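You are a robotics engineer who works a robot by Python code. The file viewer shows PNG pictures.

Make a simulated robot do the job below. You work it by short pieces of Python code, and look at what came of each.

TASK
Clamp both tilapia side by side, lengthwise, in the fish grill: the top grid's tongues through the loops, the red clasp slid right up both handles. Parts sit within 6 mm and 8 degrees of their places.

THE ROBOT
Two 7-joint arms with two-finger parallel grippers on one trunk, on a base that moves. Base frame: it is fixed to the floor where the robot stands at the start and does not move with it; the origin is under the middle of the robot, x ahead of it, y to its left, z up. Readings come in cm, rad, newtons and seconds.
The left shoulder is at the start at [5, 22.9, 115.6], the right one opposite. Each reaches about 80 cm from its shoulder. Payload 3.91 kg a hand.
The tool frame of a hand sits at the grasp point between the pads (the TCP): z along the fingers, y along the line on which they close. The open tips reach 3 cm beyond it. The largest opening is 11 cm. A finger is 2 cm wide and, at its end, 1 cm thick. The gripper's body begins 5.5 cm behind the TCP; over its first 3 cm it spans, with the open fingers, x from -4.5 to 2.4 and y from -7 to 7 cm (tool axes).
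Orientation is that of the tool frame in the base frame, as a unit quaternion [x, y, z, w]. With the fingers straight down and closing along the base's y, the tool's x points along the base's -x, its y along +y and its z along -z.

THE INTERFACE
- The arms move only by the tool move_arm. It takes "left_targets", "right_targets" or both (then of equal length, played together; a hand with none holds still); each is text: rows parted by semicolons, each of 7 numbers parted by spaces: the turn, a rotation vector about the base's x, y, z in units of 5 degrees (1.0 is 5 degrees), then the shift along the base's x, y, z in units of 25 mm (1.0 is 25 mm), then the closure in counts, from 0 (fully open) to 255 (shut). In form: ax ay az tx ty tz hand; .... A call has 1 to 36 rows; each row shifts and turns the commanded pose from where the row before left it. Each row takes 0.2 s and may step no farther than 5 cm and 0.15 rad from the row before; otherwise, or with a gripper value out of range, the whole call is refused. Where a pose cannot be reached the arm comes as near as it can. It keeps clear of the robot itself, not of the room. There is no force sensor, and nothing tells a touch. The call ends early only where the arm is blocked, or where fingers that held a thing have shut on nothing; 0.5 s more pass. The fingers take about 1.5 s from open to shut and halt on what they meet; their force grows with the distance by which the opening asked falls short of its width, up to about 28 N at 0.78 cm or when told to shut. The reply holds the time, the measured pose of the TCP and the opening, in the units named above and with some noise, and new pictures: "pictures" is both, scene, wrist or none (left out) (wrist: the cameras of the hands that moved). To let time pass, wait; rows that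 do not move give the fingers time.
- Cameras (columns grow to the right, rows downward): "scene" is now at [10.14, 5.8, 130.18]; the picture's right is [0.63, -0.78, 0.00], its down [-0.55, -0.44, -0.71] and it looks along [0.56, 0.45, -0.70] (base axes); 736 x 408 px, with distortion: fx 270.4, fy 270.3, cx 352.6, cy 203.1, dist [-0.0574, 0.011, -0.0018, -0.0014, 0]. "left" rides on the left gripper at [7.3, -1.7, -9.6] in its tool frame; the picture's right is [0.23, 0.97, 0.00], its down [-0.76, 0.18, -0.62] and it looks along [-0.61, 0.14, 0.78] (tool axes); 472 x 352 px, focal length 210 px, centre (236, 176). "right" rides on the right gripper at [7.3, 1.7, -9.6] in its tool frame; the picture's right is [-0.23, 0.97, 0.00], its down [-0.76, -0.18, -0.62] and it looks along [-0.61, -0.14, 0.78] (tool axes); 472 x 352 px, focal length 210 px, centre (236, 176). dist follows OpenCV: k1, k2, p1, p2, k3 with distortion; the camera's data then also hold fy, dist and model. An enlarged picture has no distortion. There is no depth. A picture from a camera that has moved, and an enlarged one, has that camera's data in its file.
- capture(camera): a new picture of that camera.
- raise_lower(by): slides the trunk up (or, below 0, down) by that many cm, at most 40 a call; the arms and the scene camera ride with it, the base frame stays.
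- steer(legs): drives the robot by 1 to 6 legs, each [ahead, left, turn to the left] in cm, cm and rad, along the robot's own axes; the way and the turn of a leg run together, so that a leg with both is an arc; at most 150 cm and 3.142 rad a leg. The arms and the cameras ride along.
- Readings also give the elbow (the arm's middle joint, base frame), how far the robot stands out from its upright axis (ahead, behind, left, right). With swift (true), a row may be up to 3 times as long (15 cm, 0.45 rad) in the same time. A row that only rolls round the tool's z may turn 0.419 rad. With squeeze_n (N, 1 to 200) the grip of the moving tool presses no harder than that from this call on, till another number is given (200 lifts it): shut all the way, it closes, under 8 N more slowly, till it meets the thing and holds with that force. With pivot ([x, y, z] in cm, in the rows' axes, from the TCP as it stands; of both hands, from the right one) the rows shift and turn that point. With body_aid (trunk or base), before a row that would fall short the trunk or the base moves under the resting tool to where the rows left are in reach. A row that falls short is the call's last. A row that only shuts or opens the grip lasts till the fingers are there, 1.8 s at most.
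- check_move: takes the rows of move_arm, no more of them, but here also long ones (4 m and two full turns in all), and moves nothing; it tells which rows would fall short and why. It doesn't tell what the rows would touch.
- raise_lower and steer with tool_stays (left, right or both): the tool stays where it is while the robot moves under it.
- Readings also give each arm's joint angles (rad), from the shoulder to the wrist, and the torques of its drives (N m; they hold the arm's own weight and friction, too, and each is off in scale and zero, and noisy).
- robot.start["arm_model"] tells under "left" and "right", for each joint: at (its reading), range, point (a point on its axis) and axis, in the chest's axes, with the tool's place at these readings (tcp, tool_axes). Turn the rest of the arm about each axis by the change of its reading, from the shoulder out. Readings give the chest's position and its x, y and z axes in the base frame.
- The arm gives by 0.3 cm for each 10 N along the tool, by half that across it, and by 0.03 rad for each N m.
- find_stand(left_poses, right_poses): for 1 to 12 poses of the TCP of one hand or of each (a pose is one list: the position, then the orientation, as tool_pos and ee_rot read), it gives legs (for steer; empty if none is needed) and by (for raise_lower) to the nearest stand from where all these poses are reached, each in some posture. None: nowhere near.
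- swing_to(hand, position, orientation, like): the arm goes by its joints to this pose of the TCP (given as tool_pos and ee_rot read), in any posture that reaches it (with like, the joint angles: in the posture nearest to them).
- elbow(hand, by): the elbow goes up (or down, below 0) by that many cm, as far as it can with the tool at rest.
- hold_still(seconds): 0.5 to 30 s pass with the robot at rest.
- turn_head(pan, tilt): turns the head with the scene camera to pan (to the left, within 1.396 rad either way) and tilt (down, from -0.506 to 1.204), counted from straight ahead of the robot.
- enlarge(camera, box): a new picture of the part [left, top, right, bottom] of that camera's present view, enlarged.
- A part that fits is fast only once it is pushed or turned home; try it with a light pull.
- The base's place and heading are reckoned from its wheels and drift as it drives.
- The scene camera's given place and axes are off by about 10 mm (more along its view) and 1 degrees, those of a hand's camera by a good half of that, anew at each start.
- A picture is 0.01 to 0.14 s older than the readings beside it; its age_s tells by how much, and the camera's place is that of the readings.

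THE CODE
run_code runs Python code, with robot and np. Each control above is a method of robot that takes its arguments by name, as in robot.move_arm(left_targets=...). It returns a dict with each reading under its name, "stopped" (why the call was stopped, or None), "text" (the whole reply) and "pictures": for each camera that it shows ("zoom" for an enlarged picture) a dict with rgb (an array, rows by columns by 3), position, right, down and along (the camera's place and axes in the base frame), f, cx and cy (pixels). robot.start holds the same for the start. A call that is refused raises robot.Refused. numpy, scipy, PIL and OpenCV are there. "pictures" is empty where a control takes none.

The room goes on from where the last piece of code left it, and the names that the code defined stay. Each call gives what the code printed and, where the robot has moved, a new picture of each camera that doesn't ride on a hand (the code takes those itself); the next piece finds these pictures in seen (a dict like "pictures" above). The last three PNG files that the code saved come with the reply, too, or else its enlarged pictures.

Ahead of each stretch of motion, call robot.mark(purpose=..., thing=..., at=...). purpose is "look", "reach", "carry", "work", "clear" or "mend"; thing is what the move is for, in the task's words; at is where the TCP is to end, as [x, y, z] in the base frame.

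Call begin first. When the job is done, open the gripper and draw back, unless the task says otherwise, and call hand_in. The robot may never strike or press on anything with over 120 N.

Request:
begin()

```text
The code runs in /workdir/runs/start0.
t: 0.0
left_tool_pos: [31.6, 39.5, 118.34]
left_ee_rot: [-0.001, 1.0, 0.0, 0.001]
left_finger_gap: 11.01
left_joint angles: [0.187, 2.08, 0.206, 1.925, 2.192, -1.74, 0.415]
left_joint torques: [5.66, 6.22, 4.25, -5.04, 0.0, -0.04, -0.13]
left_elbow: [3.96, 49.83, 131.29]
right_tool_pos: [34.92, 4.8, 121.4]
right_ee_rot: [0.0, 1.0, 0.001, 0.0]
right_finger_gap: 11.0
right_joint angles: [1.991, 0.063, -1.239, 1.487, -1.154, 1.932, -1.569]
right_joint torques: [13.22, 1.37, 5.97, -3.19, 0.16, 0.02, 0.02]
right_elbow: [33.41, -22.91, 129.16]
trunk travel left (down, up): [-37.6, 12.7]
robot x, y, heading: [-0.04, -0.14, -0.002]
stands out: [40.4, 29.5, 57.0, 29.5]
chest position: [0.05, -0.02, 115.76]
chest axes: [[1.0, 0.0, 0.0], [0.0, 1.0, 0.0], [0.0, 0.0, 1.0]]
head pan, tilt: [0.677, 0.775]
at 0 s; pictures: scene
```

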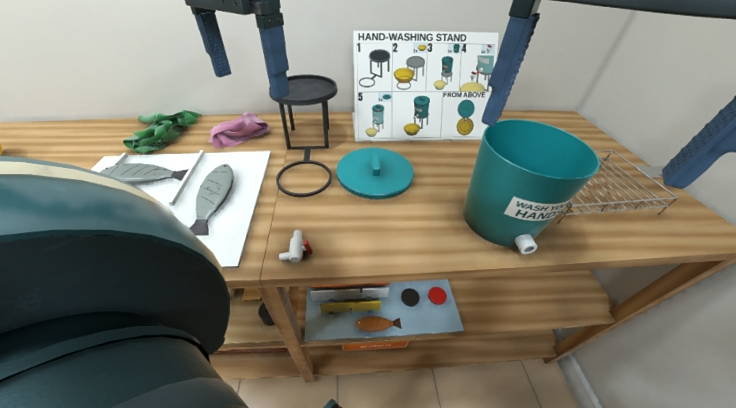

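```python
import json
for k,v in robot.start.items():
    if k not in('pictures','text'): print(k, v)
from PIL import Image
def save(p,name):
    Image.fromarray(np.asarray(p['rgb']).astype(np.uint8)).save(name)
def info(p):
    return {k:(np.round(v,3).tolist() if isinstance(v,(list,np.ndarray)) else v) for k,v in p.items() if k!='rgb'}
for c in ['scene','left','right']:
    r=robot.capture(camera=c)
    p=r['pictures'][c]; print(c,info(p)); save(p,c+'0.png')
```

```text
stopped None
t 0.0
left_tool_pos [31.6, 39.5, 118.34]
left_ee_rot [-0.001, 1.0, 0.0, 0.001]
left_finger_gap 11.01
left_joint angles [0.187, 2.08, 0.206, 1.925, 2.192, -1.74, 0.415]
left_joint torques [5.66, 6.22, 4.25, -5.04, 0.0, -0.04, -0.13]
left_elbow [3.96, 49.83, 131.29]
right_tool_pos [34.92, 4.8, 121.4]
right_ee_rot [0.0, 1.0, 0.001, 0.0]
right_finger_gap 11.0
right_joint angles [1.991, 0.063, -1.239, 1.487, -1.154, 1.932, -1.569]
right_joint torques [13.22, 1.37, 5.97, -3.19, 0.16, 0.02, 0.02]
right_elbow [33.41, -22.91, 129.16]
trunk travel left (down, up) [-37.6, 12.7]
robot x, y, heading [-0.04, -0.14, -0.002]
stands out [40.4, 29.5, 57.0, 29.5]
chest position [0.05, -0.02, 115.76]
chest axes [[1.0, 0.0, 0.0], [0.0, 1.0, 0.0], [0.0, 0.0, 1.0]]
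head pan, tilt [0.677, 0.775]
arm_model {'left': {'at': [0.18745, 2.08008, 0.2063, 1.9251, 2.19144, -1.74027, 0.41574], 'range': [[-1.15192, 2.96706], [-0.40143, 2.56563], [-2.56563, 2.56563], [0.03491, 2.51327], [-2.86234, 2.86234], [-2.00713, 2.00713], [-3.00197, 3.00197]], 'point': [[5.0, 16.46, 0.0], [5.0, 22.9, 0.0], [4.16, 31.02, 4.46], [4.04, 49.77, 15.57], [13.18, 47.53, 18.34], [31.58, 39.44, 21.8], [31.59, 39.44, 16.3]], 'axis': [[0.0, -1.0, 0.0], [0.9825, 0.0, 0.1863], [0.0908, -0.8731, -0.4791], [0.3604, 0.4773, -0.8014], [-0.9022, 0.3965, -0.1696], [-0.4023, -0.9155, -0.0004], [-0.0011, 0.0001, 1.0]], 'slides': [False, False, False, False, False, False, False], 'tcp': [31.6, 39.44, 2.8], 'tool_axes': [[-1.0, -0.0017, -0.0011], [-0.0017, 1.0, -0.0001], [0.0011, -0.0001, -1.0]]}, 'right': {'at': [1.99142, 0.06353, -1.23849, 1.48632, -1.15401, 1.93278, -1.56957], 'range': [[-1.15192, 2.96706], [-0.40143, 2.56563], [-2.56563, 2.56563], [0.03491, 2.51327], [-2.86234, 2.86234], [-2.00713, 2.00713], [-3.00197, 3.00197]], 'point': [[5.0, -16.46, 0.0], [5.0, -22.9, 0.0], [13.47, -23.49, 3.79], [33.08, -22.98, 13.28], [34.9, -14.29, 17.45], [34.88, 4.77, 24.7], [34.88, 4.78, 19.2]], 'axis': [[0.0, -1.0, 0.0], [0.4083, 0.0, -0.9129], [0.911, -0.0635, 0.4075], [-0.4048, -0.3256, 0.8544], [-0.0012, 0.9346, 0.3556], [-1.0, -0.0012, -0.0004], [0.0004, 0.0015, -1.0]], 'slides': [False, False, False, False, False, False, False], 'tcp': [34.88, 4.8, 5.7], 'tool_axes': [[-1.0, 0.0, -0.0004], [0.0, 1.0, 0.0015], [0.0004, 0.0015, -1.0]]}}
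scene {'position': [10.14, 5.8, 130.18], 'right': [0.626, -0.78, 0.0], 'down': [-0.546, -0.438, -0.714], 'along': [0.557, 0.447, -0.7], 'f': 270.4, 'cx': 352.6, 'cy': 203.1, 'fy': 270.3, 'dist': [-0.057, 0.011, -0.002, -0.001, 0.0], 'model': 'radial', 'age_s': 0.03}
left {'position': [24.39, 37.81, 128.03], 'right': [-0.23, 0.973, -0.0], 'down': [0.76, 0.18, 0.624], 'along': [0.607, 0.144, -0.782], 'f': 209.7, 'cx': 236.0, 'cy': 176.0, 'age_s': 0.046}
right {'position': [27.66, 6.54, 131.02], 'right': [0.227, 0.974, 0.002], 'down': [0.761, -0.179, 0.623], 'along': [0.607, -0.14, -0.782], 'f': 209.7, 'cx': 236.0, 'cy': 176.0, 'age_s': 0.037}
at 0 s; pictures: scene0.png, left0.png, right0.png
```

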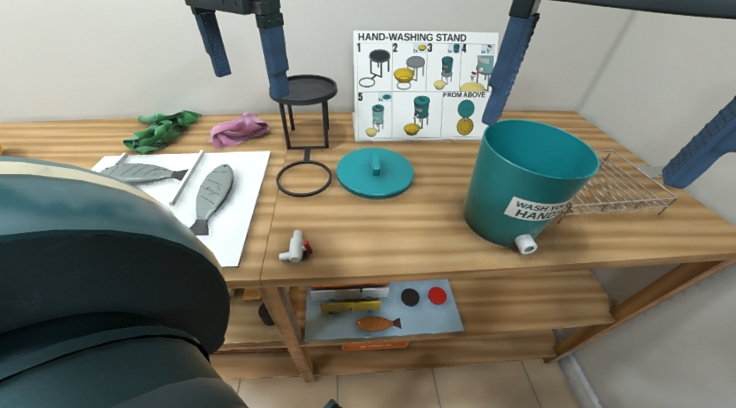

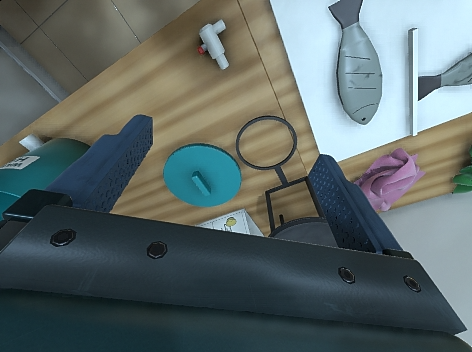

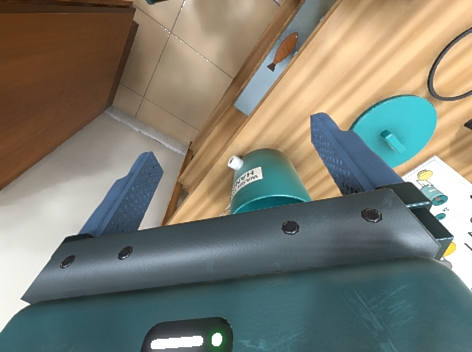

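```python
robot.mark(purpose="look", thing="fish grill", at=[31.6,39.5,118.3])
r=robot.turn_head(pan=1.35,tilt=0.6)
print(r['text'])
p=r['pictures']['scene']; print(info(p)); pA=p
```

```text
t: 1.4
left_tool_pos: [31.6, 39.5, 118.34]
left_ee_rot: [-0.001, 1.0, 0.0, 0.001]
left_finger_gap: 11.01
left_joint angles: [0.187, 2.08, 0.206, 1.925, 2.192, -1.74, 0.415]
left_joint torques: [5.69, 6.06, 4.26, -4.99, 0.01, -0.04, -0.12]
left_elbow: [3.96, 49.83, 131.29]
right_tool_pos: [34.93, 4.8, 121.4]
right_ee_rot: [0.0, 1.0, 0.001, 0.0]
right_finger_gap: 11.0
right_joint angles: [1.991, 0.063, -1.239, 1.487, -1.154, 1.932, -1.569]
right_joint torques: [13.22, 1.1, 6.03, -3.15, 0.16, 0.01, 0.02]
right_elbow: [33.41, -22.91, 129.16]
trunk travel left (down, up): [-37.6, 12.7]
robot x, y, heading: [-0.04, -0.14, -0.002]
stands out: [40.4, 29.5, 57.0, 29.5]
chest position: [0.05, -0.02, 115.76]
chest axes: [[1.0, 0.0, 0.0], [0.0, 1.0, 0.0], [0.0, 0.0, 1.0]]
head pan, tilt: [1.351, 0.6]
{'position': [5.13, 9.84, 131.87], 'right': [0.976, -0.218, 0.0], 'down': [-0.123, -0.551, -0.825], 'along': [0.18, 0.805, -0.565], 'f': 270.4, 'cx': 352.6, 'cy': 203.1, 'fy': 270.3, 'dist': [-0.057, 0.011, -0.002, -0.001, 0.0], 'model': 'radial', 'age_s': 0.017}
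at 1 s; pictures: scene
```

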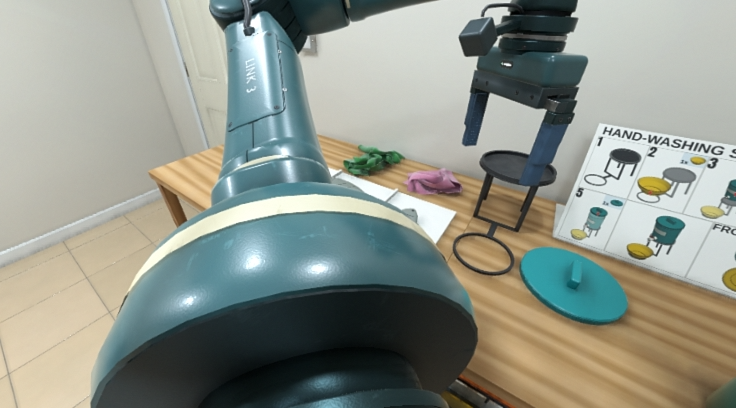

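```python
import cv2
from scipy.spatial.transform import Rotation as R
def ray(p,u,v):
    f=p['f']; fy=p.get('fy',f)
    if p.get('dist') is not None:
        K=np.array([[f,0,p['cx']],[0,fy,p['cy']],[0,0,1.]])
        x,y=cv2.undistortPointsIter(np.array([[[u,v]]],float),K,np.array(p['dist'],float),None,None,(3,100,1e-9))[0,0]
    else:
        x=(u-p['cx'])/f; y=(v-p['cy'])/fy
    d=np.array(p['right'])*x+np.array(p['down'])*y+np.array(p['along'])
    return np.array(p['position'],float), d/np.linalg.norm(d)
def onz(p,u,v,z):
    o,d=ray(p,u,v); return o+d*(z-o[2])/d[2]
def tri(*obs):
    A=np.zeros((3,3));b=np.zeros(3); rs=[]
    for p,u,v in obs:
        o,d=ray(p,u,v); M=np.eye(3)-np.outer(d,d); A+=M;b+=M@o; rs.append((o,M))
    X=np.linalg.solve(A,b)
    return np.round(X,2),[round(float(np.linalg.norm(M@(X-o))),2) for o,M in rs]
def proj(p,X):
    X=np.atleast_2d(np.array(X,float))-np.array(p['position'])
    c=np.stack([X@np.array(p['right']),X@np.array(p['down']),X@np.array(p['along'])],1)
    f=p['f']; fy=p.get('fy',f)
    K=np.array([[f,0,p['cx']],[0,fy,p['cy']],[0,0,1.]])
    d=np.array(p['dist'],float) if p.get('dist') is not None else np.zeros(5)
    return cv2.projectPoints(c,np.zeros(3),np.zeros(3),K,d)[0][:,0]
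p0=robot.start['pictures']['scene']
pl=robot.capture(camera='left')['pictures']['left']
pr=robot.capture(camera='right')['pictures']['right']
print('board corner',tri((p0,270,151),(pl,322,167),(pA,456,212)))
print('ring',tri((p0,304,179),(pl,266,143),(pA,483,254)))
print('fish nose',tri((p0,226,164),(pl,364,125)))
for z in (72,75,78):
  print(z,[np.round(onz(p0,u,v,z),1).tolist() for u,v in [(262,280),(500,267),(735,252),(575,111),(10,122),(238,266),(270,151),(104,156)]])
print(np.round(onz(pA,149,172,75)),np.round(onz(pA,222,146,75)))
z=robot.enlarge(camera='left',box=[272,0,472,170])
z=robot.enlarge(camera='right',box=[180,0,360,150])
```

```text
board corner (array([48.01, 65.28, 86.22]), [1.4, 1.04, 0.92])
ring (array([46.64, 50.19, 84.18]), [1.26, 0.44, 1.31])
fish nose (array([35.44, 68.14, 87.75]), [1.16, 1.16])
72 [[22.2, 43.4, 72.0], [61.7, -0.5, 72.0], [107.5, -52.2, 72.0], [177.9, -3.0, 72.0], [-4.3, 207.3, 72.0], [20.8, 51.2, 72.0], [58.8, 85.7, 72.0], [15.7, 135.4, 72.0]]
75 [[21.6, 41.4, 75.0], [59.1, -0.1, 75.0], [102.5, -49.2, 75.0], [169.2, -2.6, 75.0], [-3.5, 196.9, 75.0], [20.2, 48.9, 75.0], [56.3, 81.6, 75.0], [15.5, 128.7, 75.0]]
78 [[20.9, 39.5, 78.0], [56.4, 0.2, 78.0], [97.4, -46.2, 78.0], [160.6, -2.1, 78.0], [-2.8, 186.5, 78.0], [19.7, 46.5, 78.0], [53.8, 77.5, 78.0], [15.2, 122.0, 78.0]]
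[-63. 136.  75.] [-34. 160.  75.]
at 1 s; pictures: 009_zoom.png, 010_zoom.png
```

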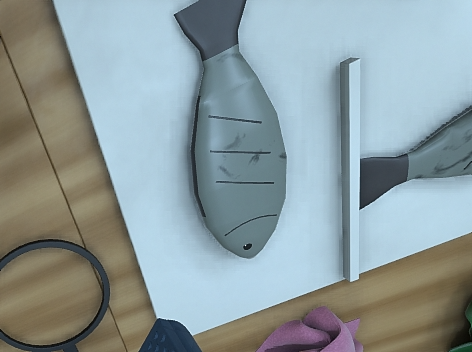

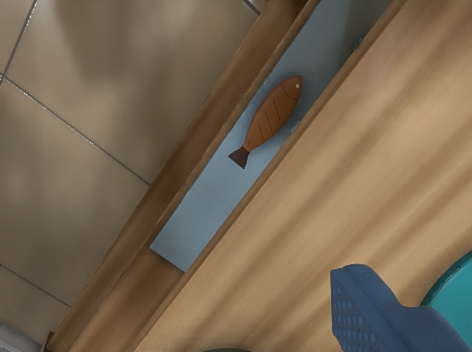

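```python
robot.mark(purpose="look", thing="fish grill", at=[31.6,39.5,118.3])
r=robot.turn_head(pan=0.2,tilt=0.7)
pB=r['pictures']['scene']; print(info(pB))
```

```text
{'position': [12.39, 1.93, 130.91], 'right': [0.2, -0.98, 0.0], 'down': [-0.63, -0.128, -0.766], 'along': [0.75, 0.153, -0.643], 'f': 270.4, 'cx': 352.6, 'cy': 203.1, 'fy': 270.3, 'dist': [-0.057, 0.011, -0.002, -0.001, 0.0], 'model': 'radial', 'age_s': 0.026}
at 3 s; pictures: scene
```

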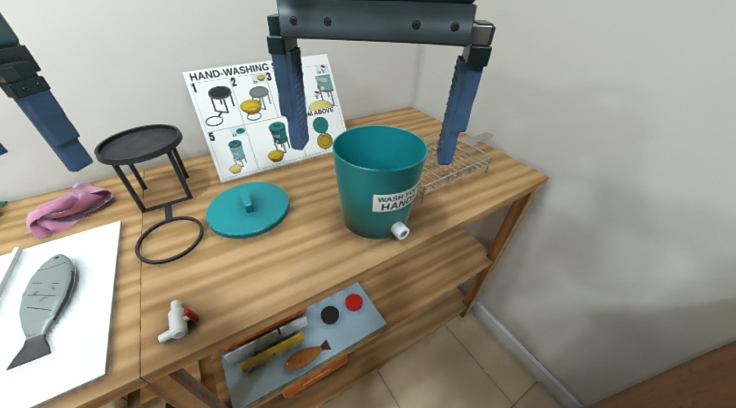

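```python
z1=robot.enlarge(camera='scene',box=[390,115,530,205])['pictures']['zoom']
z2=robot.enlarge(camera='scene',box=[200,275,420,408])['pictures']['zoom']
```

```text
at 3 s; pictures: 013_zoom.png, 014_zoom.png
```

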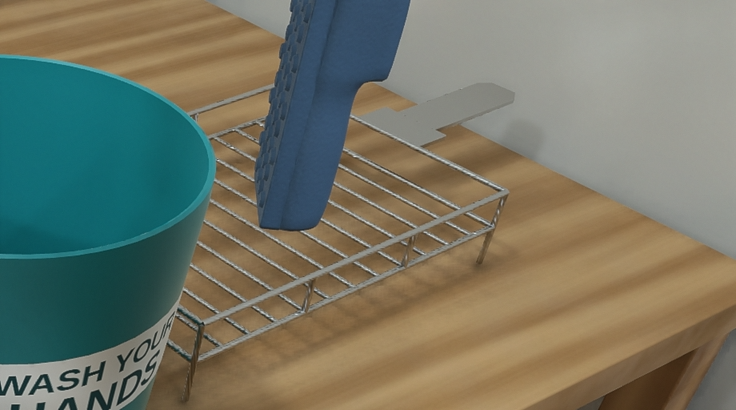

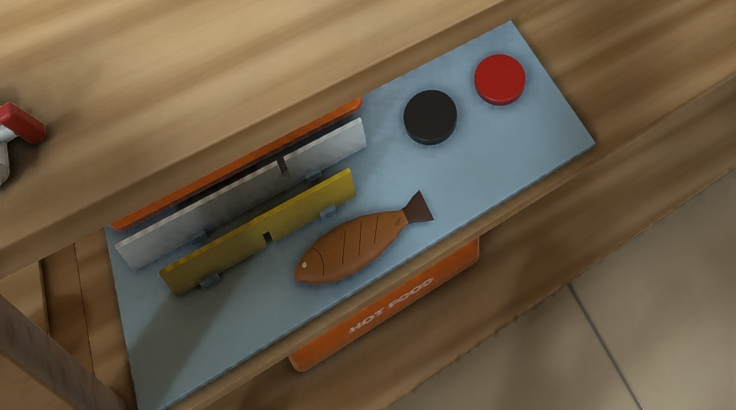

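```python
print('floor pts', np.round(onz(pB,600,408,0)),np.round(onz(pB,470,312,0)), np.round(onz(pr,112,104,0)),np.round(onz(pr,138,24,0)),np.round(onz(pr,186,152,0)))
print('table corner',tri((p0,575,111),(pB,410,107)))
robot.mark(purpose="look", thing="top grid and red clasp", at=[-2.8,50.5,118.3])
r=robot.steer(legs=[[0,0,0.73]])
print(r['text'])
pC=r['pictures']['scene']; print(info(pC))
```

```text
floor pts [ 57. -93.   0.] [ 91. -44.   0.] [ 55. -79.   0.] [ 22. -43.   0.] [ 99. -47.   0.]
table corner (array([103.62,   0.9 ,  97.84]), [0.08, 0.08])
t: 5.5
left_tool_pos: [-3.88, 50.39, 118.41]
left_ee_rot: [-0.368, 0.93, 0.0, 0.001]
left_finger_gap: 11.01
left_joint angles: [0.188, 2.079, 0.206, 1.925, 2.192, -1.74, 0.415]
left_joint torques: [4.94, 6.56, 4.4, -5.02, 0.02, -0.05, -0.13]
left_elbow: [-31.11, 39.34, 131.34]
right_tool_pos: [22.25, 27.32, 121.36]
right_ee_rot: [-0.367, 0.93, 0.0, 0.0]
right_finger_gap: 11.0
right_joint angles: [1.991, 0.063, -1.239, 1.485, -1.154, 1.934, -1.569]
right_joint torques: [12.88, 1.55, 5.92, -3.15, 0.14, -0.02, 0.0]
right_elbow: [40.11, 5.75, 128.9]
trunk travel left (down, up): [-37.6, 12.7]
robot x, y, heading: [-0.09, 0.43, 0.756]
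stands out: [40.3, 29.5, 57.0, 29.5]
chest position: [0.03, -0.01, 115.76]
chest axes: [[0.7307, 0.6827, 0.0002], [-0.6827, 0.7307, -0.0003], [-0.0003, 0.0001, 1.0]]
head pan, tilt: [0.201, 0.698]
{'position': [7.71, 9.88, 130.91], 'right': [0.815, -0.58, 0.0], 'down': [-0.372, -0.524, -0.766], 'along': [0.444, 0.624, -0.643], 'f': 270.4, 'cx': 352.6, 'cy': 203.1, 'fy': 270.3, 'dist': [-0.057, 0.011, -0.002, -0.001, 0.0], 'model': 'radial', 'age_s': 0.049}
at 5 s; pictures: scene
```

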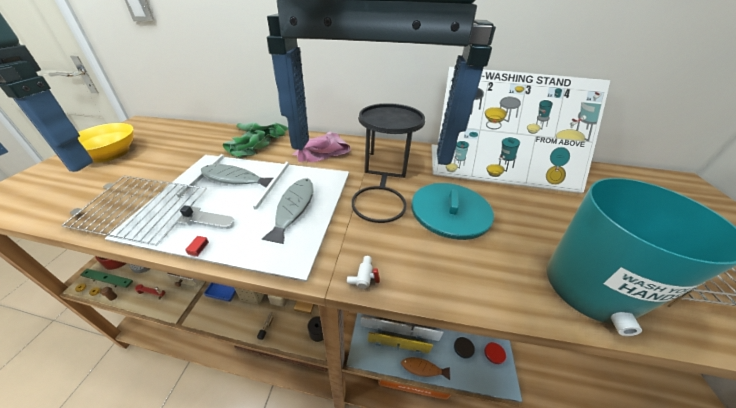

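```python
zC1=robot.enlarge(camera='scene',box=[50,150,260,266])['pictures']['zoom']; save(zC1,'a.png')
zC2=robot.enlarge(camera='scene',box=[150,195,270,262])['pictures']['zoom']; save(zC2,'b.png')
plC=robot.capture(camera='left')['pictures']['left']
prC=robot.capture(camera='right')['pictures']['right']
Image.fromarray(np.hstack([plC['rgb'],prC['rgb']]).astype(np.uint8)).resize((1416,528),Image.LANCZOS).save('c.png')
```

```text
at 5 s; pictures: a.png, b.png, c.png
```

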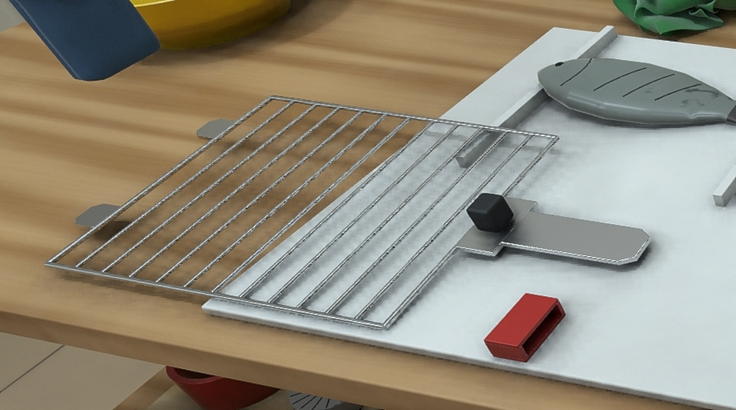

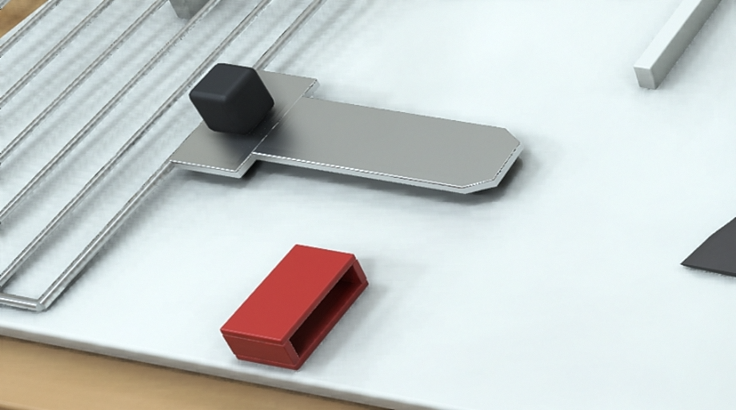

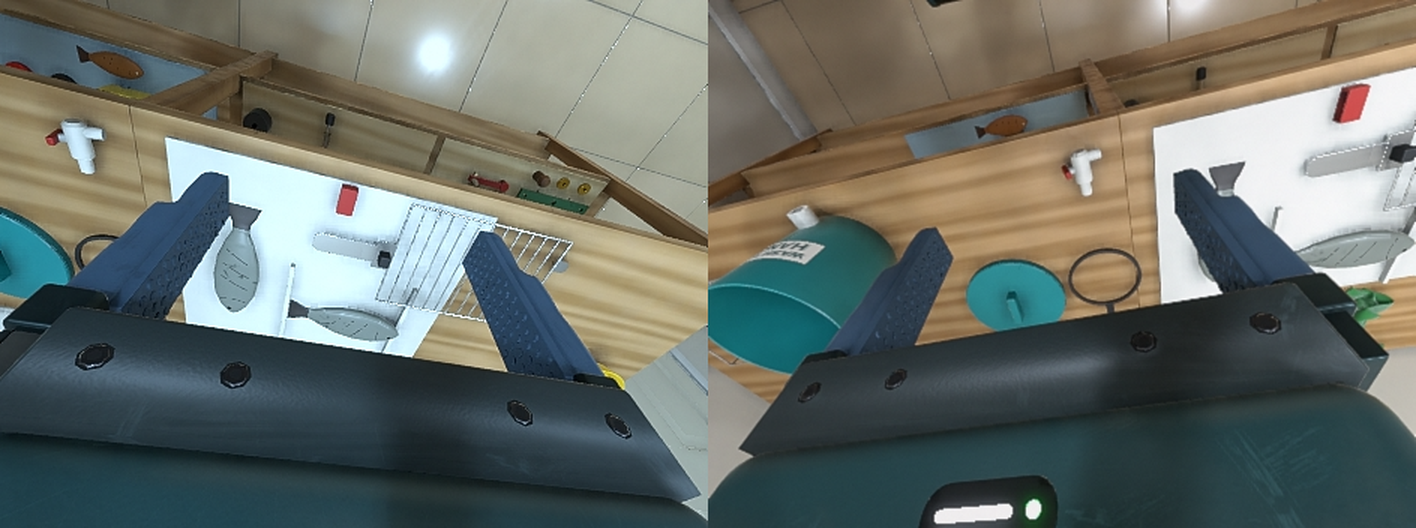

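```python
s=472/708
print('clasp',tri((pC,197,244),(plC,347*s,200*s),(prC,(1352-708)*s,103*s)))
print('knob',tri((pC,186,209),(plC,384*s,260*s),(prC,(1404-708)*s,153*s)))
print('board FR',tri((pC,306,280),(plC,165*s,139*s),(prC,(1154-708)*s,128*s)))
print('tap tip',tri((pC,367,258),(plC,87*s,171*s),(prC,(1087-708)*s,193*s)))
print('rail end',tri((pC,255,206),(plC,293*s,265*s),(prC,(1279-708)*s,208*s),(pl,413,30),(p0,172,204)))
TH=0.74
def B(X):
    X=np.array(X,float); c,s_=np.cos(TH),np.sin(TH)
    return np.array([c*X[0]+s_*X[1],-s_*X[0]+c*X[1],X[2]])
def W(X):
    X=np.array(X,float); c,s_=np.cos(TH),np.sin(TH)
    return np.array([c*X[0]-s_*X[1],s_*X[0]+c*X[1],X[2]])
np.set_printoptions(precision=2,suppress=True,linewidth=150)
for z in (84,86):
    print(z,'front edge',[B(onz(pC,u,v,z)).round(1).tolist() for u,v in [(0,229),(150,262),(325,299),(500,332),(735,373)]])
    print(' p0 edge',[B(onz(p0,u,v,z)).round(1).tolist() for u,v in [(262,280),(500,267),(735,252),(575,111)]])
    print(' pB corners',[B(onz(pB,u,v,z)).round(1).tolist() for u,v in [(548,178),(410,107)]])
    print(' basket feet',[B(onz(z1,u,v,z)).round(1).tolist() for u,v in [(187,401),(479,264)]])
    print(' basket rim',[B(onz(z1,u,v,z+6)).round(1).tolist() for u,v in [(200,322),(507,191),(515,95),(420,146),(358,116)]])
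zr=robot.enlarge(camera='right',box=[0,0,236,176])['pictures']['zoom']
zr2=robot.enlarge(camera='right',box=[0,130,160,250])['pictures']['zoom']
```

```text
clasp (array([ 4.03, 60.95, 86.65]), [1.59, 0.6, 1.16])
knob (array([ 4.47, 71.86, 88.64]), [1.6, 0.62, 1.29])
board FR (array([19.59, 41.04, 84.83]), [1.39, 0.63, 0.8])
tap tip (array([32.31, 37.92, 85.5 ]), [1.06, 0.33, 0.75])
rail end (array([19.06, 66.78, 85.94]), [1.43, 0.49, 0.85, 1.28, 1.03])
84 front edge [[37.5, 99.8, 84.0], [37.9, 53.0, 84.0], [38.0, 13.0, 84.0], [38.0, -18.9, 84.0], [38.0, -55.6, 84.0]]
 p0 edge [[38.6, 13.0, 84.0], [38.3, -33.8, 84.0], [37.4, -88.7, 84.0], [105.0, -97.5, 84.0]]
 pB corners [[37.3, -94.5, 84.0], [105.3, -95.5, 84.0]]
 basket feet [[48.7, -51.6, 84.0], [49.5, -79.6, 84.0]]
 basket rim [[48.8, -51.4, 90.0], [49.4, -79.3, 90.0], [58.5, -92.2, 90.0], [56.7, -79.4, 90.0], [62.2, -79.2, 90.0]]
86 front edge [[36.4, 95.6, 86.0], [36.8, 50.8, 86.0], [36.9, 12.5, 86.0], [36.9, -18.0, 86.0], [36.9, -53.2, 86.0]]
 p0 edge [[37.4, 12.3, 86.0], [37.1, -32.5, 86.0], [36.3, -84.9, 86.0], [100.9, -93.4, 86.0]]
 pB corners [[36.2, -90.8, 86.0], [101.3, -91.7, 86.0]]
 basket feet [[47.1, -49.7, 86.0], [47.8, -76.5, 86.0]]
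 basket rim [[46.9, -49.2, 92.0], [47.5, -75.8, 92.0], [56.1, -88.1, 92.0], [54.4, -75.9, 92.0], [59.7, -75.7, 92.0]]
at 5 s; pictures: 021_zoom.png, 022_zoom.png
```

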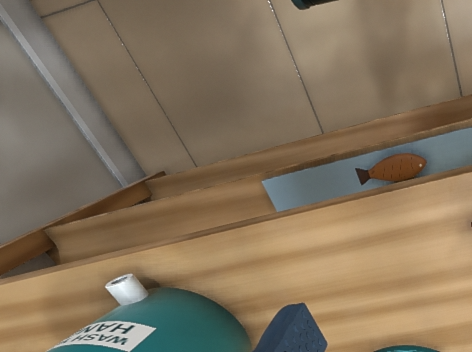

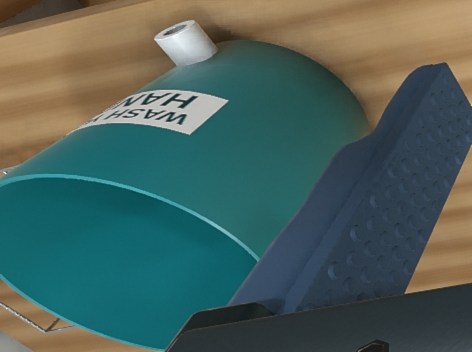

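```python
import time
print(info(zC1)); print(info(zr)); print(info(prC))
def mosaic(cam,box=None,zoom=3):
    base=robot.capture(camera=cam); p=base['pictures'][cam]
    H,Wd=p['rgb'].shape[:2]
    if box is None: box=[0,0,Wd,H]
    tw,th=Wd/zoom,H/zoom
    nx=max(1,int(np.ceil((box[2]-box[0]-tw)/(tw*0.88)-1e-6))+1); ny=max(1,int(np.ceil((box[3]-box[1]-th)/(th*0.88)-1e-6))+1)
    xs=np.linspace(box[0],max(box[0],box[2]-tw),nx); ys=np.linspace(box[1],max(box[1],box[3]-th),ny)
    tiles=[]
    for y in ys:
        for x in xs:
            x=min(x,Wd-tw); y=min(y,H-th)
            tiles.append(robot.enlarge(camera=cam,box=[int(x),int(y),int(x+tw),int(y+th)])['pictures']['zoom'])
    f=p['f']*zoom
    ext=np.array([[(0-t['cx'])/t['f'],(0-t['cy'])/t.get('fy',t['f']),(t['rgb'].shape[1]-t['cx'])/t['f'],(t['rgb'].shape[0]-t['cy'])/t.get('fy',t['f'])] for t in tiles])
    x0,y0,x1,y1=ext[:,0].min(),ext[:,1].min(),ext[:,2].max(),ext[:,3].max()
    cx,cy=-x0*f,-y0*f; Wm,Hm=int((x1-x0)*f),int((y1-y0)*f)
    acc=np.zeros((Hm,Wm,3),np.float32); ws=np.zeros((Hm,Wm),np.float32)
    for t in tiles:
        sx=f/t['f']; sy=f/t.get('fy',t['f'])
        M=np.array([[sx,0,cx-0.5-sx*(t['cx']-0.5)],[0,sy,cy-0.5-sy*(t['cy']-0.5)]])
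        h,w=t['rgb'].shape[:2]
        wt=np.outer(np.minimum(np.arange(h)+.5,h-np.arange(h)-.5),np.minimum(np.arange(w)+.5,w-np.arange(w)-.5)).astype(np.float32)
        wi=cv2.warpAffine(wt,M,(Wm,Hm))
        acc+=cv2.warpAffine(t['rgb'].astype(np.float32),M,(Wm,Hm),flags=cv2.INTER_CUBIC,borderMode=cv2.BORDER_REPLICATE)*wi[...,None]; ws+=wi
    out=dict(rgb=np.clip(acc/np.maximum(ws,1e-6)[...,None],0,255).astype(np.uint8),f=f,cx=cx,cy=cy,cam=cam)
    for k in('position','right','down','along'): out[k]=np.mean([t[k] for t in tiles],0)
    return out
t0=time.time()
mC=mosaic('scene'); mCl=mosaic('left',[0,0,472,260]); mCr=mosaic('right',[0,0,472,260])
print(time.time()-t0, mC['rgb'].shape, mCl['rgb'].shape)
save(mC,'a.png');save(mCl,'b.png');save(mCr,'c.png')
```

```text
{'position': [7.71, 9.88, 130.91], 'right': [0.815, -0.58, 0.0], 'down': [-0.372, -0.524, -0.766], 'along': [0.444, 0.624, -0.643], 'f': 874.2, 'cx': 1036.9, 'cy': 185.3, 'age_s': 0.049}
{'position': [15.86, 23.66, 130.97], 'right': [-0.499, 0.867, 0.0], 'down': [0.676, 0.389, 0.625], 'along': [0.542, 0.312, -0.78], 'f': 419.5, 'cx': 472.0, 'cy': 352.0, 'age_s': 0.022}
{'position': [15.86, 23.66, 130.97], 'right': [-0.499, 0.867, 0.0], 'down': [0.676, 0.389, 0.625], 'along': [0.542, 0.312, -0.78], 'f': 209.7, 'cx': 236.0, 'cy': 176.0, 'age_s': 0.022}
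15.527480125427246 (1335, 2400, 3) (779, 1415, 3)
at 5 s; pictures: b.png, c.png
```

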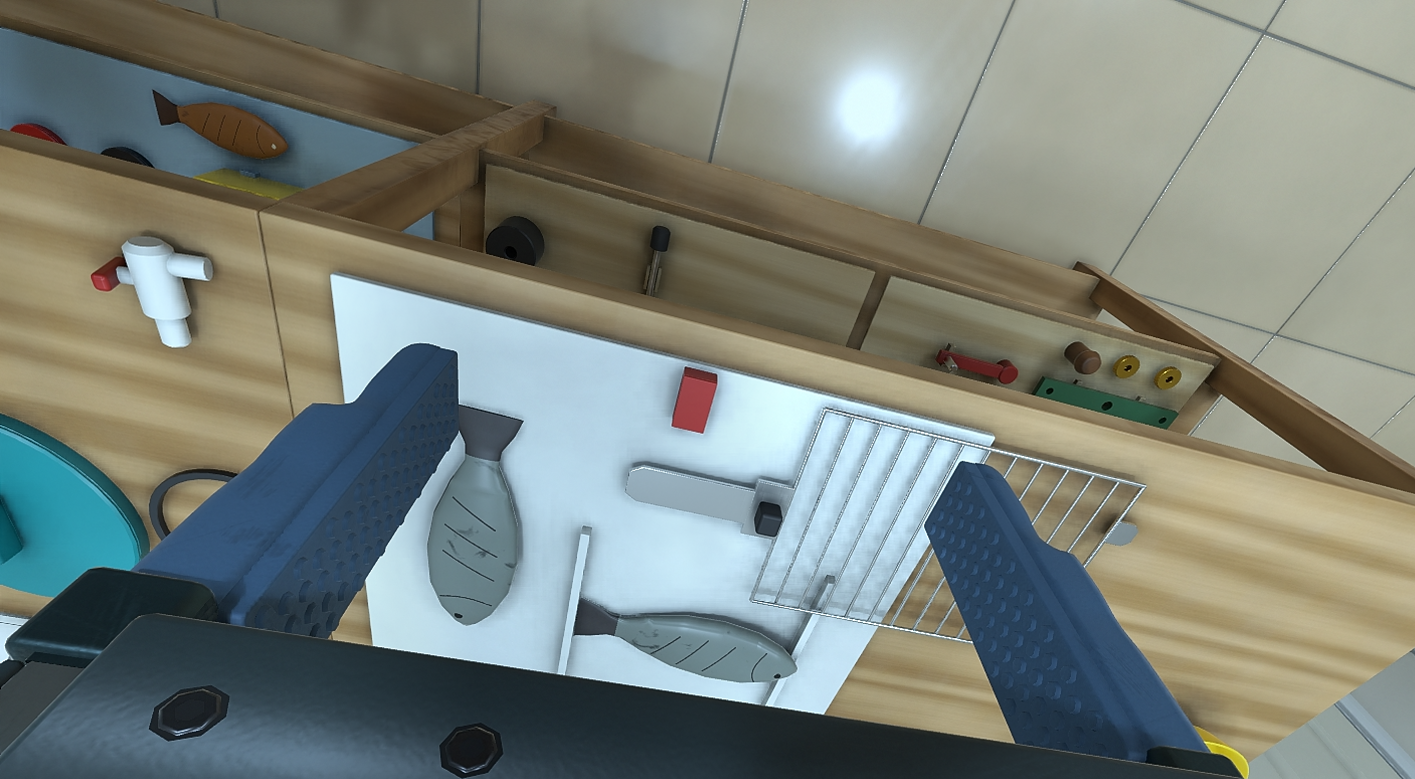

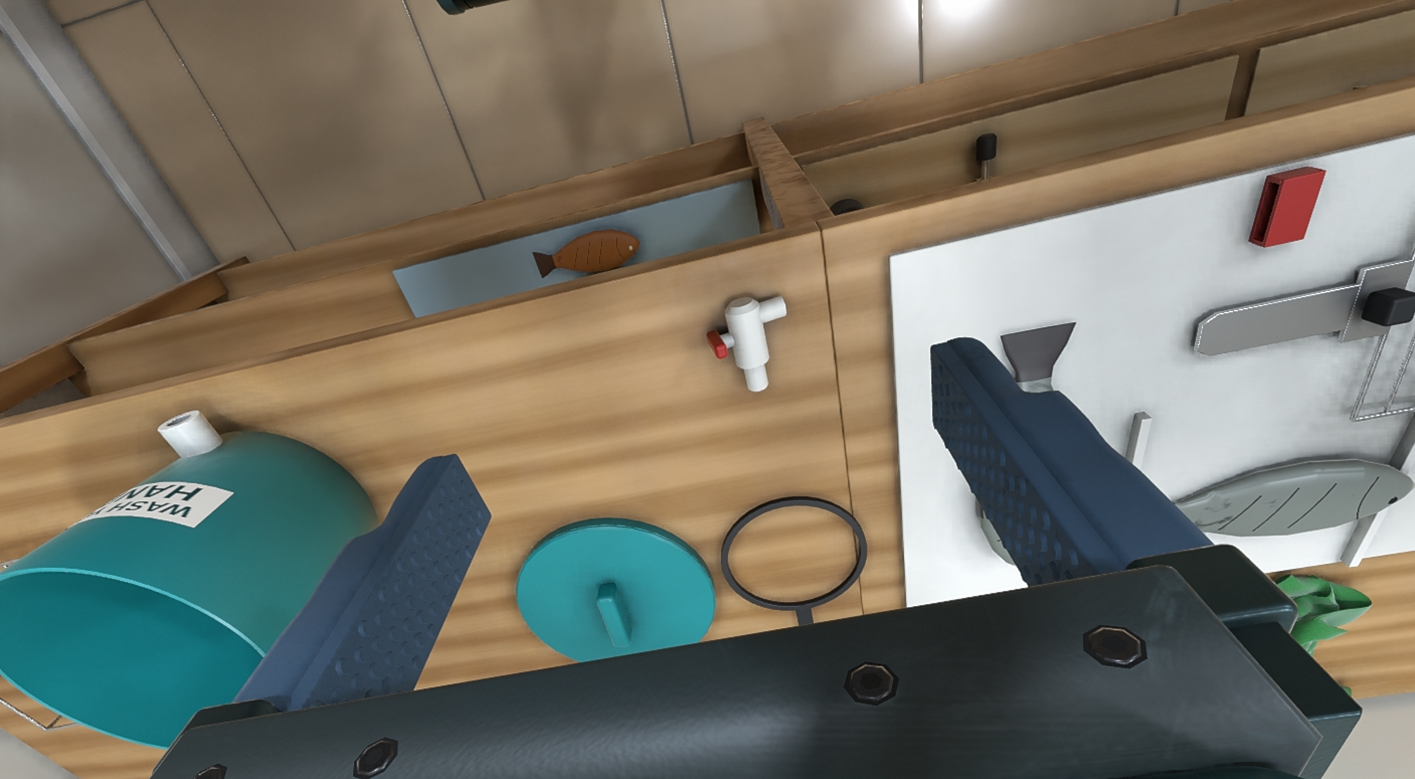

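```python
def crop(p,box,name,k=1,pts=None):
    x0,y0,x1,y1=[int(b) for b in box]
    im=np.ascontiguousarray(p['rgb'][y0:y1,x0:x1]).astype(np.uint8)
    if k!=1: im=cv2.resize(im,None,fx=k,fy=k,interpolation=cv2.INTER_CUBIC if k>1 else cv2.INTER_AREA)
    else: im=im.copy()
    if pts is not None:
        for u,v in pts:
            cv2.drawMarker(im,(int(round((u-x0)*k-0.5)),int(round((v-y0)*k-0.5))),(255,0,255),cv2.MARKER_CROSS,9,1)
    Image.fromarray(im).save(name)
crop(mC,[100,300,1400,1100],'a.png')
crop(mC,[800,0,2100,800],'b.png')
crop(mC,[1000,535,2400,1335],'c.png')
print(repr(plC['position']),repr(plC['right']))
```

```text
array([ -8.05,  44.18, 128.  ]) array([-0.83,  0.55, -0.  ])
at 5 s; pictures: a.png, b.png, c.png
```

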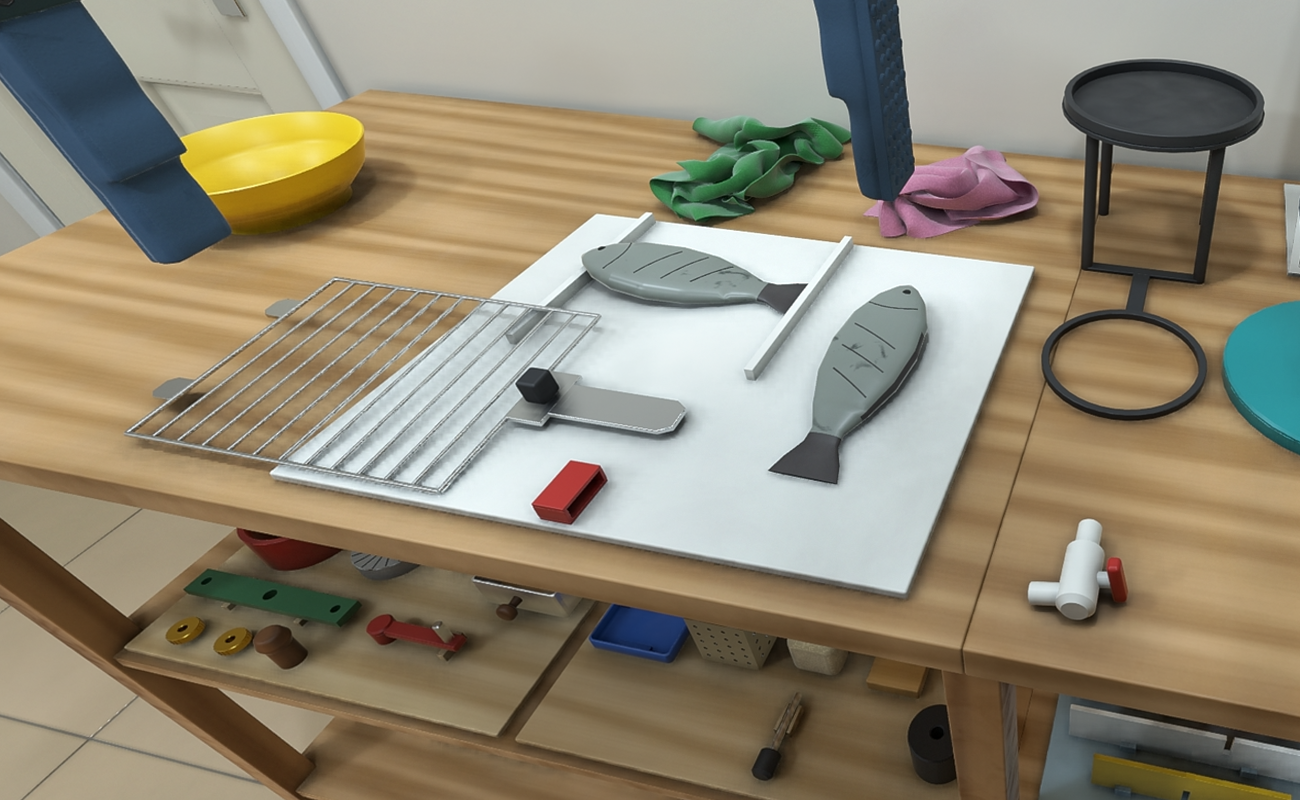

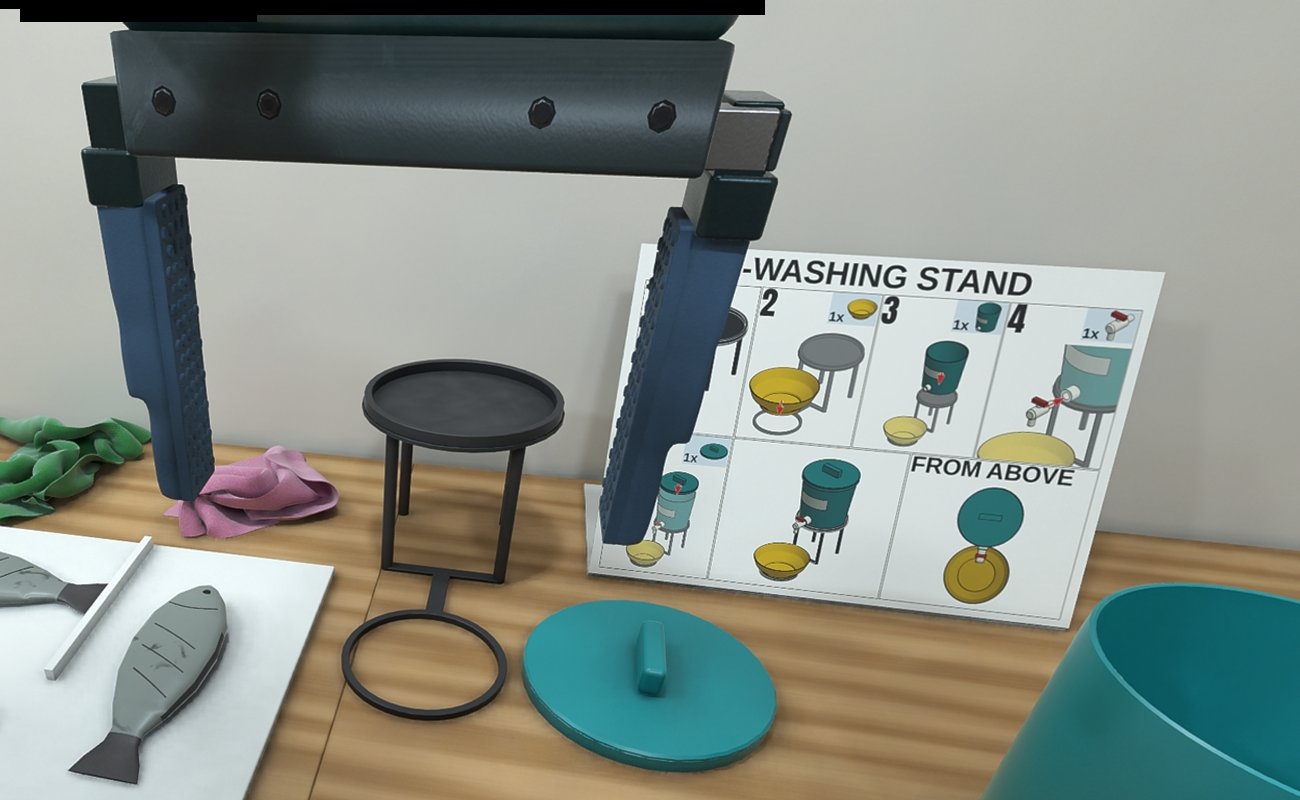

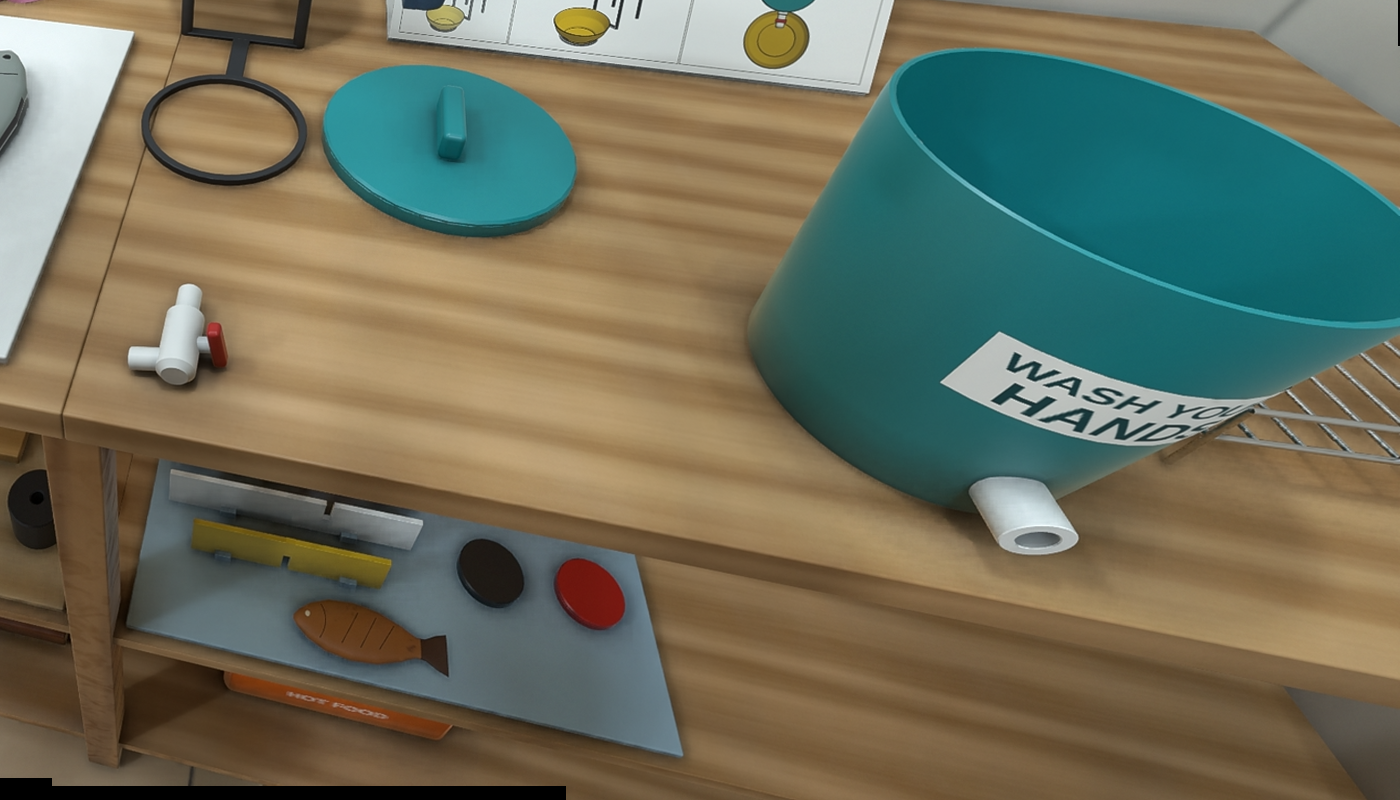

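```python
from scipy.optimize import least_squares
PIC={}; OBS=[]; PRI=[]
def reg(name,p,cam,stand,sig=1.5): PIC[name]=dict(p=p,cam=cam,stand=stand,sig=sig)
reg('mC',mC,'scene',1,1.5);reg('mCl',mCl,'left',1,1.5);reg('mCr',mCr,'right',1,1.5)
for n_,p_,c_ in [('p0',p0,'scene'),('pA',pA,'scene'),('pB',pB,'scene'),('pl',pl,'left'),('pr',pr,'right')]: reg(n_,p_,c_,0,1.2)
reg('z2',z2,'scene',0,2);reg('z1',z1,'scene',0,3)
a=lambda u,v:(u+100,v+300); b=lambda u,v:(u+800,v); c=lambda u,v:(u+1000,v+535)
def ob(name,**k):
    for pn,uv in k.items(): OBS.append((name,pn,uv))
ob('bFR',mC=a(906,594),mCl=(331,275),mCr=(890,256),p0=(238.5,266),pB=(106,374))
ob('bFL',mC=a(271,472),mCl=(994,435))
ob('bBR',mC=a(1034,266),p0=(270,151),pA=(456,212),pB=(121,221.5))
ob('cBL',mC=a(571,460),mCl=(703,432),mCr=(1304,238))
ob('cBR',mC=a(600,465),mCl=(671,426),mCr=(1263,247))
ob('cFR',mC=a(565,511),mCl=(684,376),mCr=(1283,181))
ob('cFL',mC=a(531,504),mCl=(717,382),mCr=(1325,172))
ob('f1tl',mC=a(768,470),mCl=(523,421),mCr=(1075,322),pl=(328,7),pB=(6,369))
ob('f1tr',mC=a(837,483),mCr=(1001,335),p0=(208,235),pB=(51,352))
ob('f1eye',mC=a(906,292),mCl=(459,616),pl=(363,119.5))
ob('f2eye',mC=a(601,247),mCl=(777,676),mCr=(1393,499))
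ob('gFR',mC=a(443,491),mCl=(826,409))
ob('gFL',mC=a(126,433),mCl=(1146,485))
ob('gBR',mC=a(599,316),mCl=(752,601),mCr=(1353,418))
ob('railR',mC=a(750,371),mCl=(586,533),mCr=(1142,418))
ob('teye',mC=c(307,613),mCl=(278,143),mCr=(631,248),z2=(304,264),pr=(296,36.5))
ob('ttf',mC=c(448,675),mCl=(152,90),mCr=(532,252),z2=(433,220),pr=(274.5,72))
ob('ttb',mC=c(445,635),mCl=(161,126),mCr=(543,278),z2=(420,190))
ob('tray',mC=c(682,755),mCr=(392,271),z2=(595,144),p0=(464,331),pr=(233,105))
ob('labT',mC=c(999,332),mCr=(193,527),p0=(513,197),pB=(373,195.5))
ob('labB',mC=c(941,382),mCr=(234,492),p0=(504,213),pB=(372,212))
ob('spout',mC=c(1037,539),mCr=(178,420),p0=(529,249),pB=(404,234))
ob('y1',mC=a(184,628),mCl=(1169,378)); ob('y2',mC=a(232,640),mCl=(1128,367)); ob('gh',mC=a(269,595),mCl=(1107,405))
ob('roll',mC=a(936,733),mCl=(509,252))
ob('tile',mC=a(91,738),mCl=(1277,333))
ob('sgTR',mC=b(1165,272),p0=(499,33),pB=(327,54.5)); ob('sgTL',mC=b(641,243),p0=(353,30.5),pA=(600,124),pB=(183,70.5))
ob('sgBL',mC=b(588,573),p0=(354.5,141),pA=(553,236),pB=(220,180))
ob('s1',mC=b(163,101),mCr=(1114,647)); ob('s2',mC=b(268,103),mCr=(871,683)); ob('s3',mC=b(541,113),mCr=(375,757))
rC=r
def Rcam(p): 
    M=np.stack([p['right'],p['down'],p['along']],1); u,_,vt=np.linalg.svd(M); return u@vt
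def normxy(p,u,v):
    f=p['f']; fy=p.get('fy',f)
    if p.get('dist') is not None:
        K=np.array([[f,0,p['cx']],[0,fy,p['cy']],[0,0,1.]])
        return cv2.undistortPointsIter(np.array([[[u,v]]],float),K,np.array(p['dist'],float),None,None,(3,100,1e-9))[0,0]
    return np.array([(u-p['cx'])/f,(v-p['cy'])/fy])
CAL={k:np.zeros(6) for k in('scene','left','right')}; STD={}
def fixpose(p,cal,st=None,dp=None):
    Rc=Rcam(p); o=np.array(p['position'],float)
    if dp is not None: cal=cal+dp
    o=o+Rc@cal[3:]; Rc=Rc@R.from_rotvec(cal[:3]).as_matrix()
    if st is not None:
        Rz=R.from_rotvec([0,0,st[2]]).as_matrix(); o=Rz@o+[st[0],st[1],0]; Rc=Rz@Rc
    return o,Rc
def fx(p,cam,stand=None,dp=None):
    o,Rc=fixpose(p,CAL[cam],STD.get(stand),dp); q=dict(p); q.update(position=o,right=Rc[:,0],down=Rc[:,1],along=Rc[:,2]); return q
DP={}
def F(n): return fx(PIC[n]['p'],PIC[n]['cam'],PIC[n]['stand'],DP.get(n))
def BA(ref,verbose=True):
    global PTS
    cnt={}
    for n,pn,uv in OBS: cnt.setdefault(n,[]).append((pn,uv))
    names=[n for n in cnt if len(cnt[n])>1]
    pics=sorted({pn for n in names for pn,_ in cnt[n]})
    stands=sorted({PIC[p]['stand'] for p in pics}-{ref})
    STD[ref]=np.zeros(3)
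    X0=np.array([tri(*[(F(pn),*uv) for pn,uv in cnt[n]])[0] for n in names])
    cams=['scene','left','right']
    per={pn:(np.array([names.index(n) for n,q,uv in OBS if q==pn and n in names]),np.array([normxy(PIC[pn]['p'],*uv) for n,q,uv in OBS if q==pn and n in names])) for pn in pics}
    d=np.pi/180
    sc=np.array([[.7*d]*3+[.6,.6,1.0],[.4*d]*3+[.35,.35,.5],[.4*d]*3+[.35,.35,.5]])
    ns=len(stands); npi=len(pics)
    def un(x):
        return x[:18].reshape(3,6),x[18:18+3*ns].reshape(ns,3),x[18+3*ns:18+3*ns+6*npi].reshape(npi,6),x[18+3*ns+6*npi:].reshape(-1,3)
    def res(x,det=False):
        cal,st,dp,X=un(x); out=[];D={}
        for i,pn in enumerate(pics):
            P=PIC[pn]; o,Rc=fixpose(P['p'],cal[cams.index(P['cam'])],st[stands.index(P['stand'])] if P['stand']!=ref else None,dp[i])
            idx,xy=per[pn]; cc=(X[idx]-o)@Rc
            e=(cc[:,:2]/cc[:,2:]-xy)*P['p']['f']; D[pn]=(idx,e); e=e/P['sig']
            out.append((e/(1+(e/3)**2)**.25).ravel())
        if det: return D
        out.append((cal/sc).ravel()); out.append((st/[1.5,1.5,.03]).ravel()); out.append((dp/([.0012]*3+[.05]*3)).ravel())
        P=dict(zip(names,X))
        for fn in PRI: out.append(np.atleast_1d(fn(P,dict(zip(stands,st)))))
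        return np.concatenate(out)
    x0=np.concatenate([np.concatenate([CAL[k] for k in cams]),np.zeros(3*ns),np.zeros(6*npi),X0.ravel()])
    sol=least_squares(res,x0,x_scale='jac',max_nfev=60)
    cal,st,dp,X=un(sol.x); sd=un(np.sqrt(np.diag(np.linalg.pinv(sol.jac.T@sol.jac))))
    for i,k in enumerate(cams):
        CAL[k]=cal[i].copy()
        if verbose: print(k,'rot deg',cal[i,:3]/d,'t',cal[i,3:],' sd',sd[0][i,:3]/d,sd[0][i,3:])
    for i,k in enumerate(stands): STD[k]=st[i].copy()
    for i,k in enumerate(pics): DP[k]=dp[i].copy()
    PTS=dict(zip(names,X))
    if verbose:
        print('cost',sol.cost,{k:np.round(v,3).tolist() for k,v in STD.items()})
        for pn,(idx,e) in res(sol.x,True).items():
            n_=np.linalg.norm(e,axis=1); print(pn,'rms %.2f'%np.sqrt((n_**2).mean()),[(names[i],round(v,1)) for i,v in zip(idx,n_) if v>2.2*PIC[pn]['sig']])
PRI.append(lambda P,S:P['tile'][2]/0.5)
PRI.append(lambda P,S:np.array([P['bFR'][2]-P['bFL'][2],P['bFR'][2]-P['bBR'][2]])/0.05)
BA(1)
for k,v in PTS.items(): print(k,B(v))
Rt=R.from_quat(rC['right_ee_rot'])
for k in('s1','s2','s3'): print(k,Rt.inv().apply(PTS[k]-rC['right_tool_pos']))
```

```text
scene rot deg [0.32 0.54 0.04] t [ 0.22 -0.42  2.54]  sd [0.19 0.22 0.17] [0.23 0.26 0.25]
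left rot deg [ 0.04 -0.18 -0.51] t [ 0.04 -0.29 -0.13]  sd [0.22 0.22 0.21] [0.3  0.25 0.33]
right rot deg [ 0.41 -0.14  0.51] t [ 0.14 -0.03 -0.7 ]  sd [0.21 0.2  0.21] [0.21 0.24 0.31]
cost 105.56218279132422 {1: [0.0, 0.0, 0.0], 0: [0.125, -0.027, 0.018]}
mC rms 0.67 []
mCl rms 1.24 [('teye', np.float64(4.4))]
mCr rms 0.76 []
p0 rms 0.51 []
pA rms 0.74 []
pB rms 1.16 []
pl rms 26.69 [('f1tl', np.float64(37.7))]
pr rms 5.41 [('ttf', np.float64(9.3))]
z2 rms 1.17 []
bFR [42.1  16.79 85.57]
bFL [42.21 64.95 85.58]
bBR [80.46 16.98 85.57]
cBL [46.48 43.01 87.39]
cBR [46.51 40.62 87.38]
cFR [42.56 40.7  87.16]
cFL [42.49 43.04 87.27]
f1tl [49.75 29.81 85.9 ]
f1tr [49.34 24.39 86.22]
f1eye [69.56 26.09 88.7 ]
f2eye [70.28 56.42 88.77]
gFR [43.36 51.69 85.48]
gFL [43.11 78.91 85.86]
gBR [62.11 51.49 87.42]
railR [58.93 35.83 86.52]
teye [45.98 -6.85 46.93]
ttf [ 43.91 -19.58  46.01]
ttb [ 47.25 -19.62  45.84]
tray [ 42.02 -38.43  45.76]
labT [ 44.55 -31.45  98.88]
labB [ 44.96 -31.82  94.33]
spout [ 40.88 -37.26  88.69]
y1 [ 45.01 107.97  46.91]
y2 [ 45.15 102.01  46.27]
gh [ 50.38 101.81  47.57]
roll [49.35 19.97 51.08]
tile [ 43.38 162.96  -0.08]
sgTR [ 99.26 -49.59 111.78]
sgTL [ 99.24  -7.6  111.88]
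sgBL [82.84 -7.33 86.82]
s1 [ 32.06   9.51 127.92]
s2 [ 32.05   7.44 127.94]
s3 [ 32.13   2.45 127.91]
s1 [ 2.74  4.37 -6.56]
s2 [ 2.77  2.3  -6.58]
s3 [ 2.75 -2.69 -6.55]
at 5 s; pictures: none, as the robot has not moved
```

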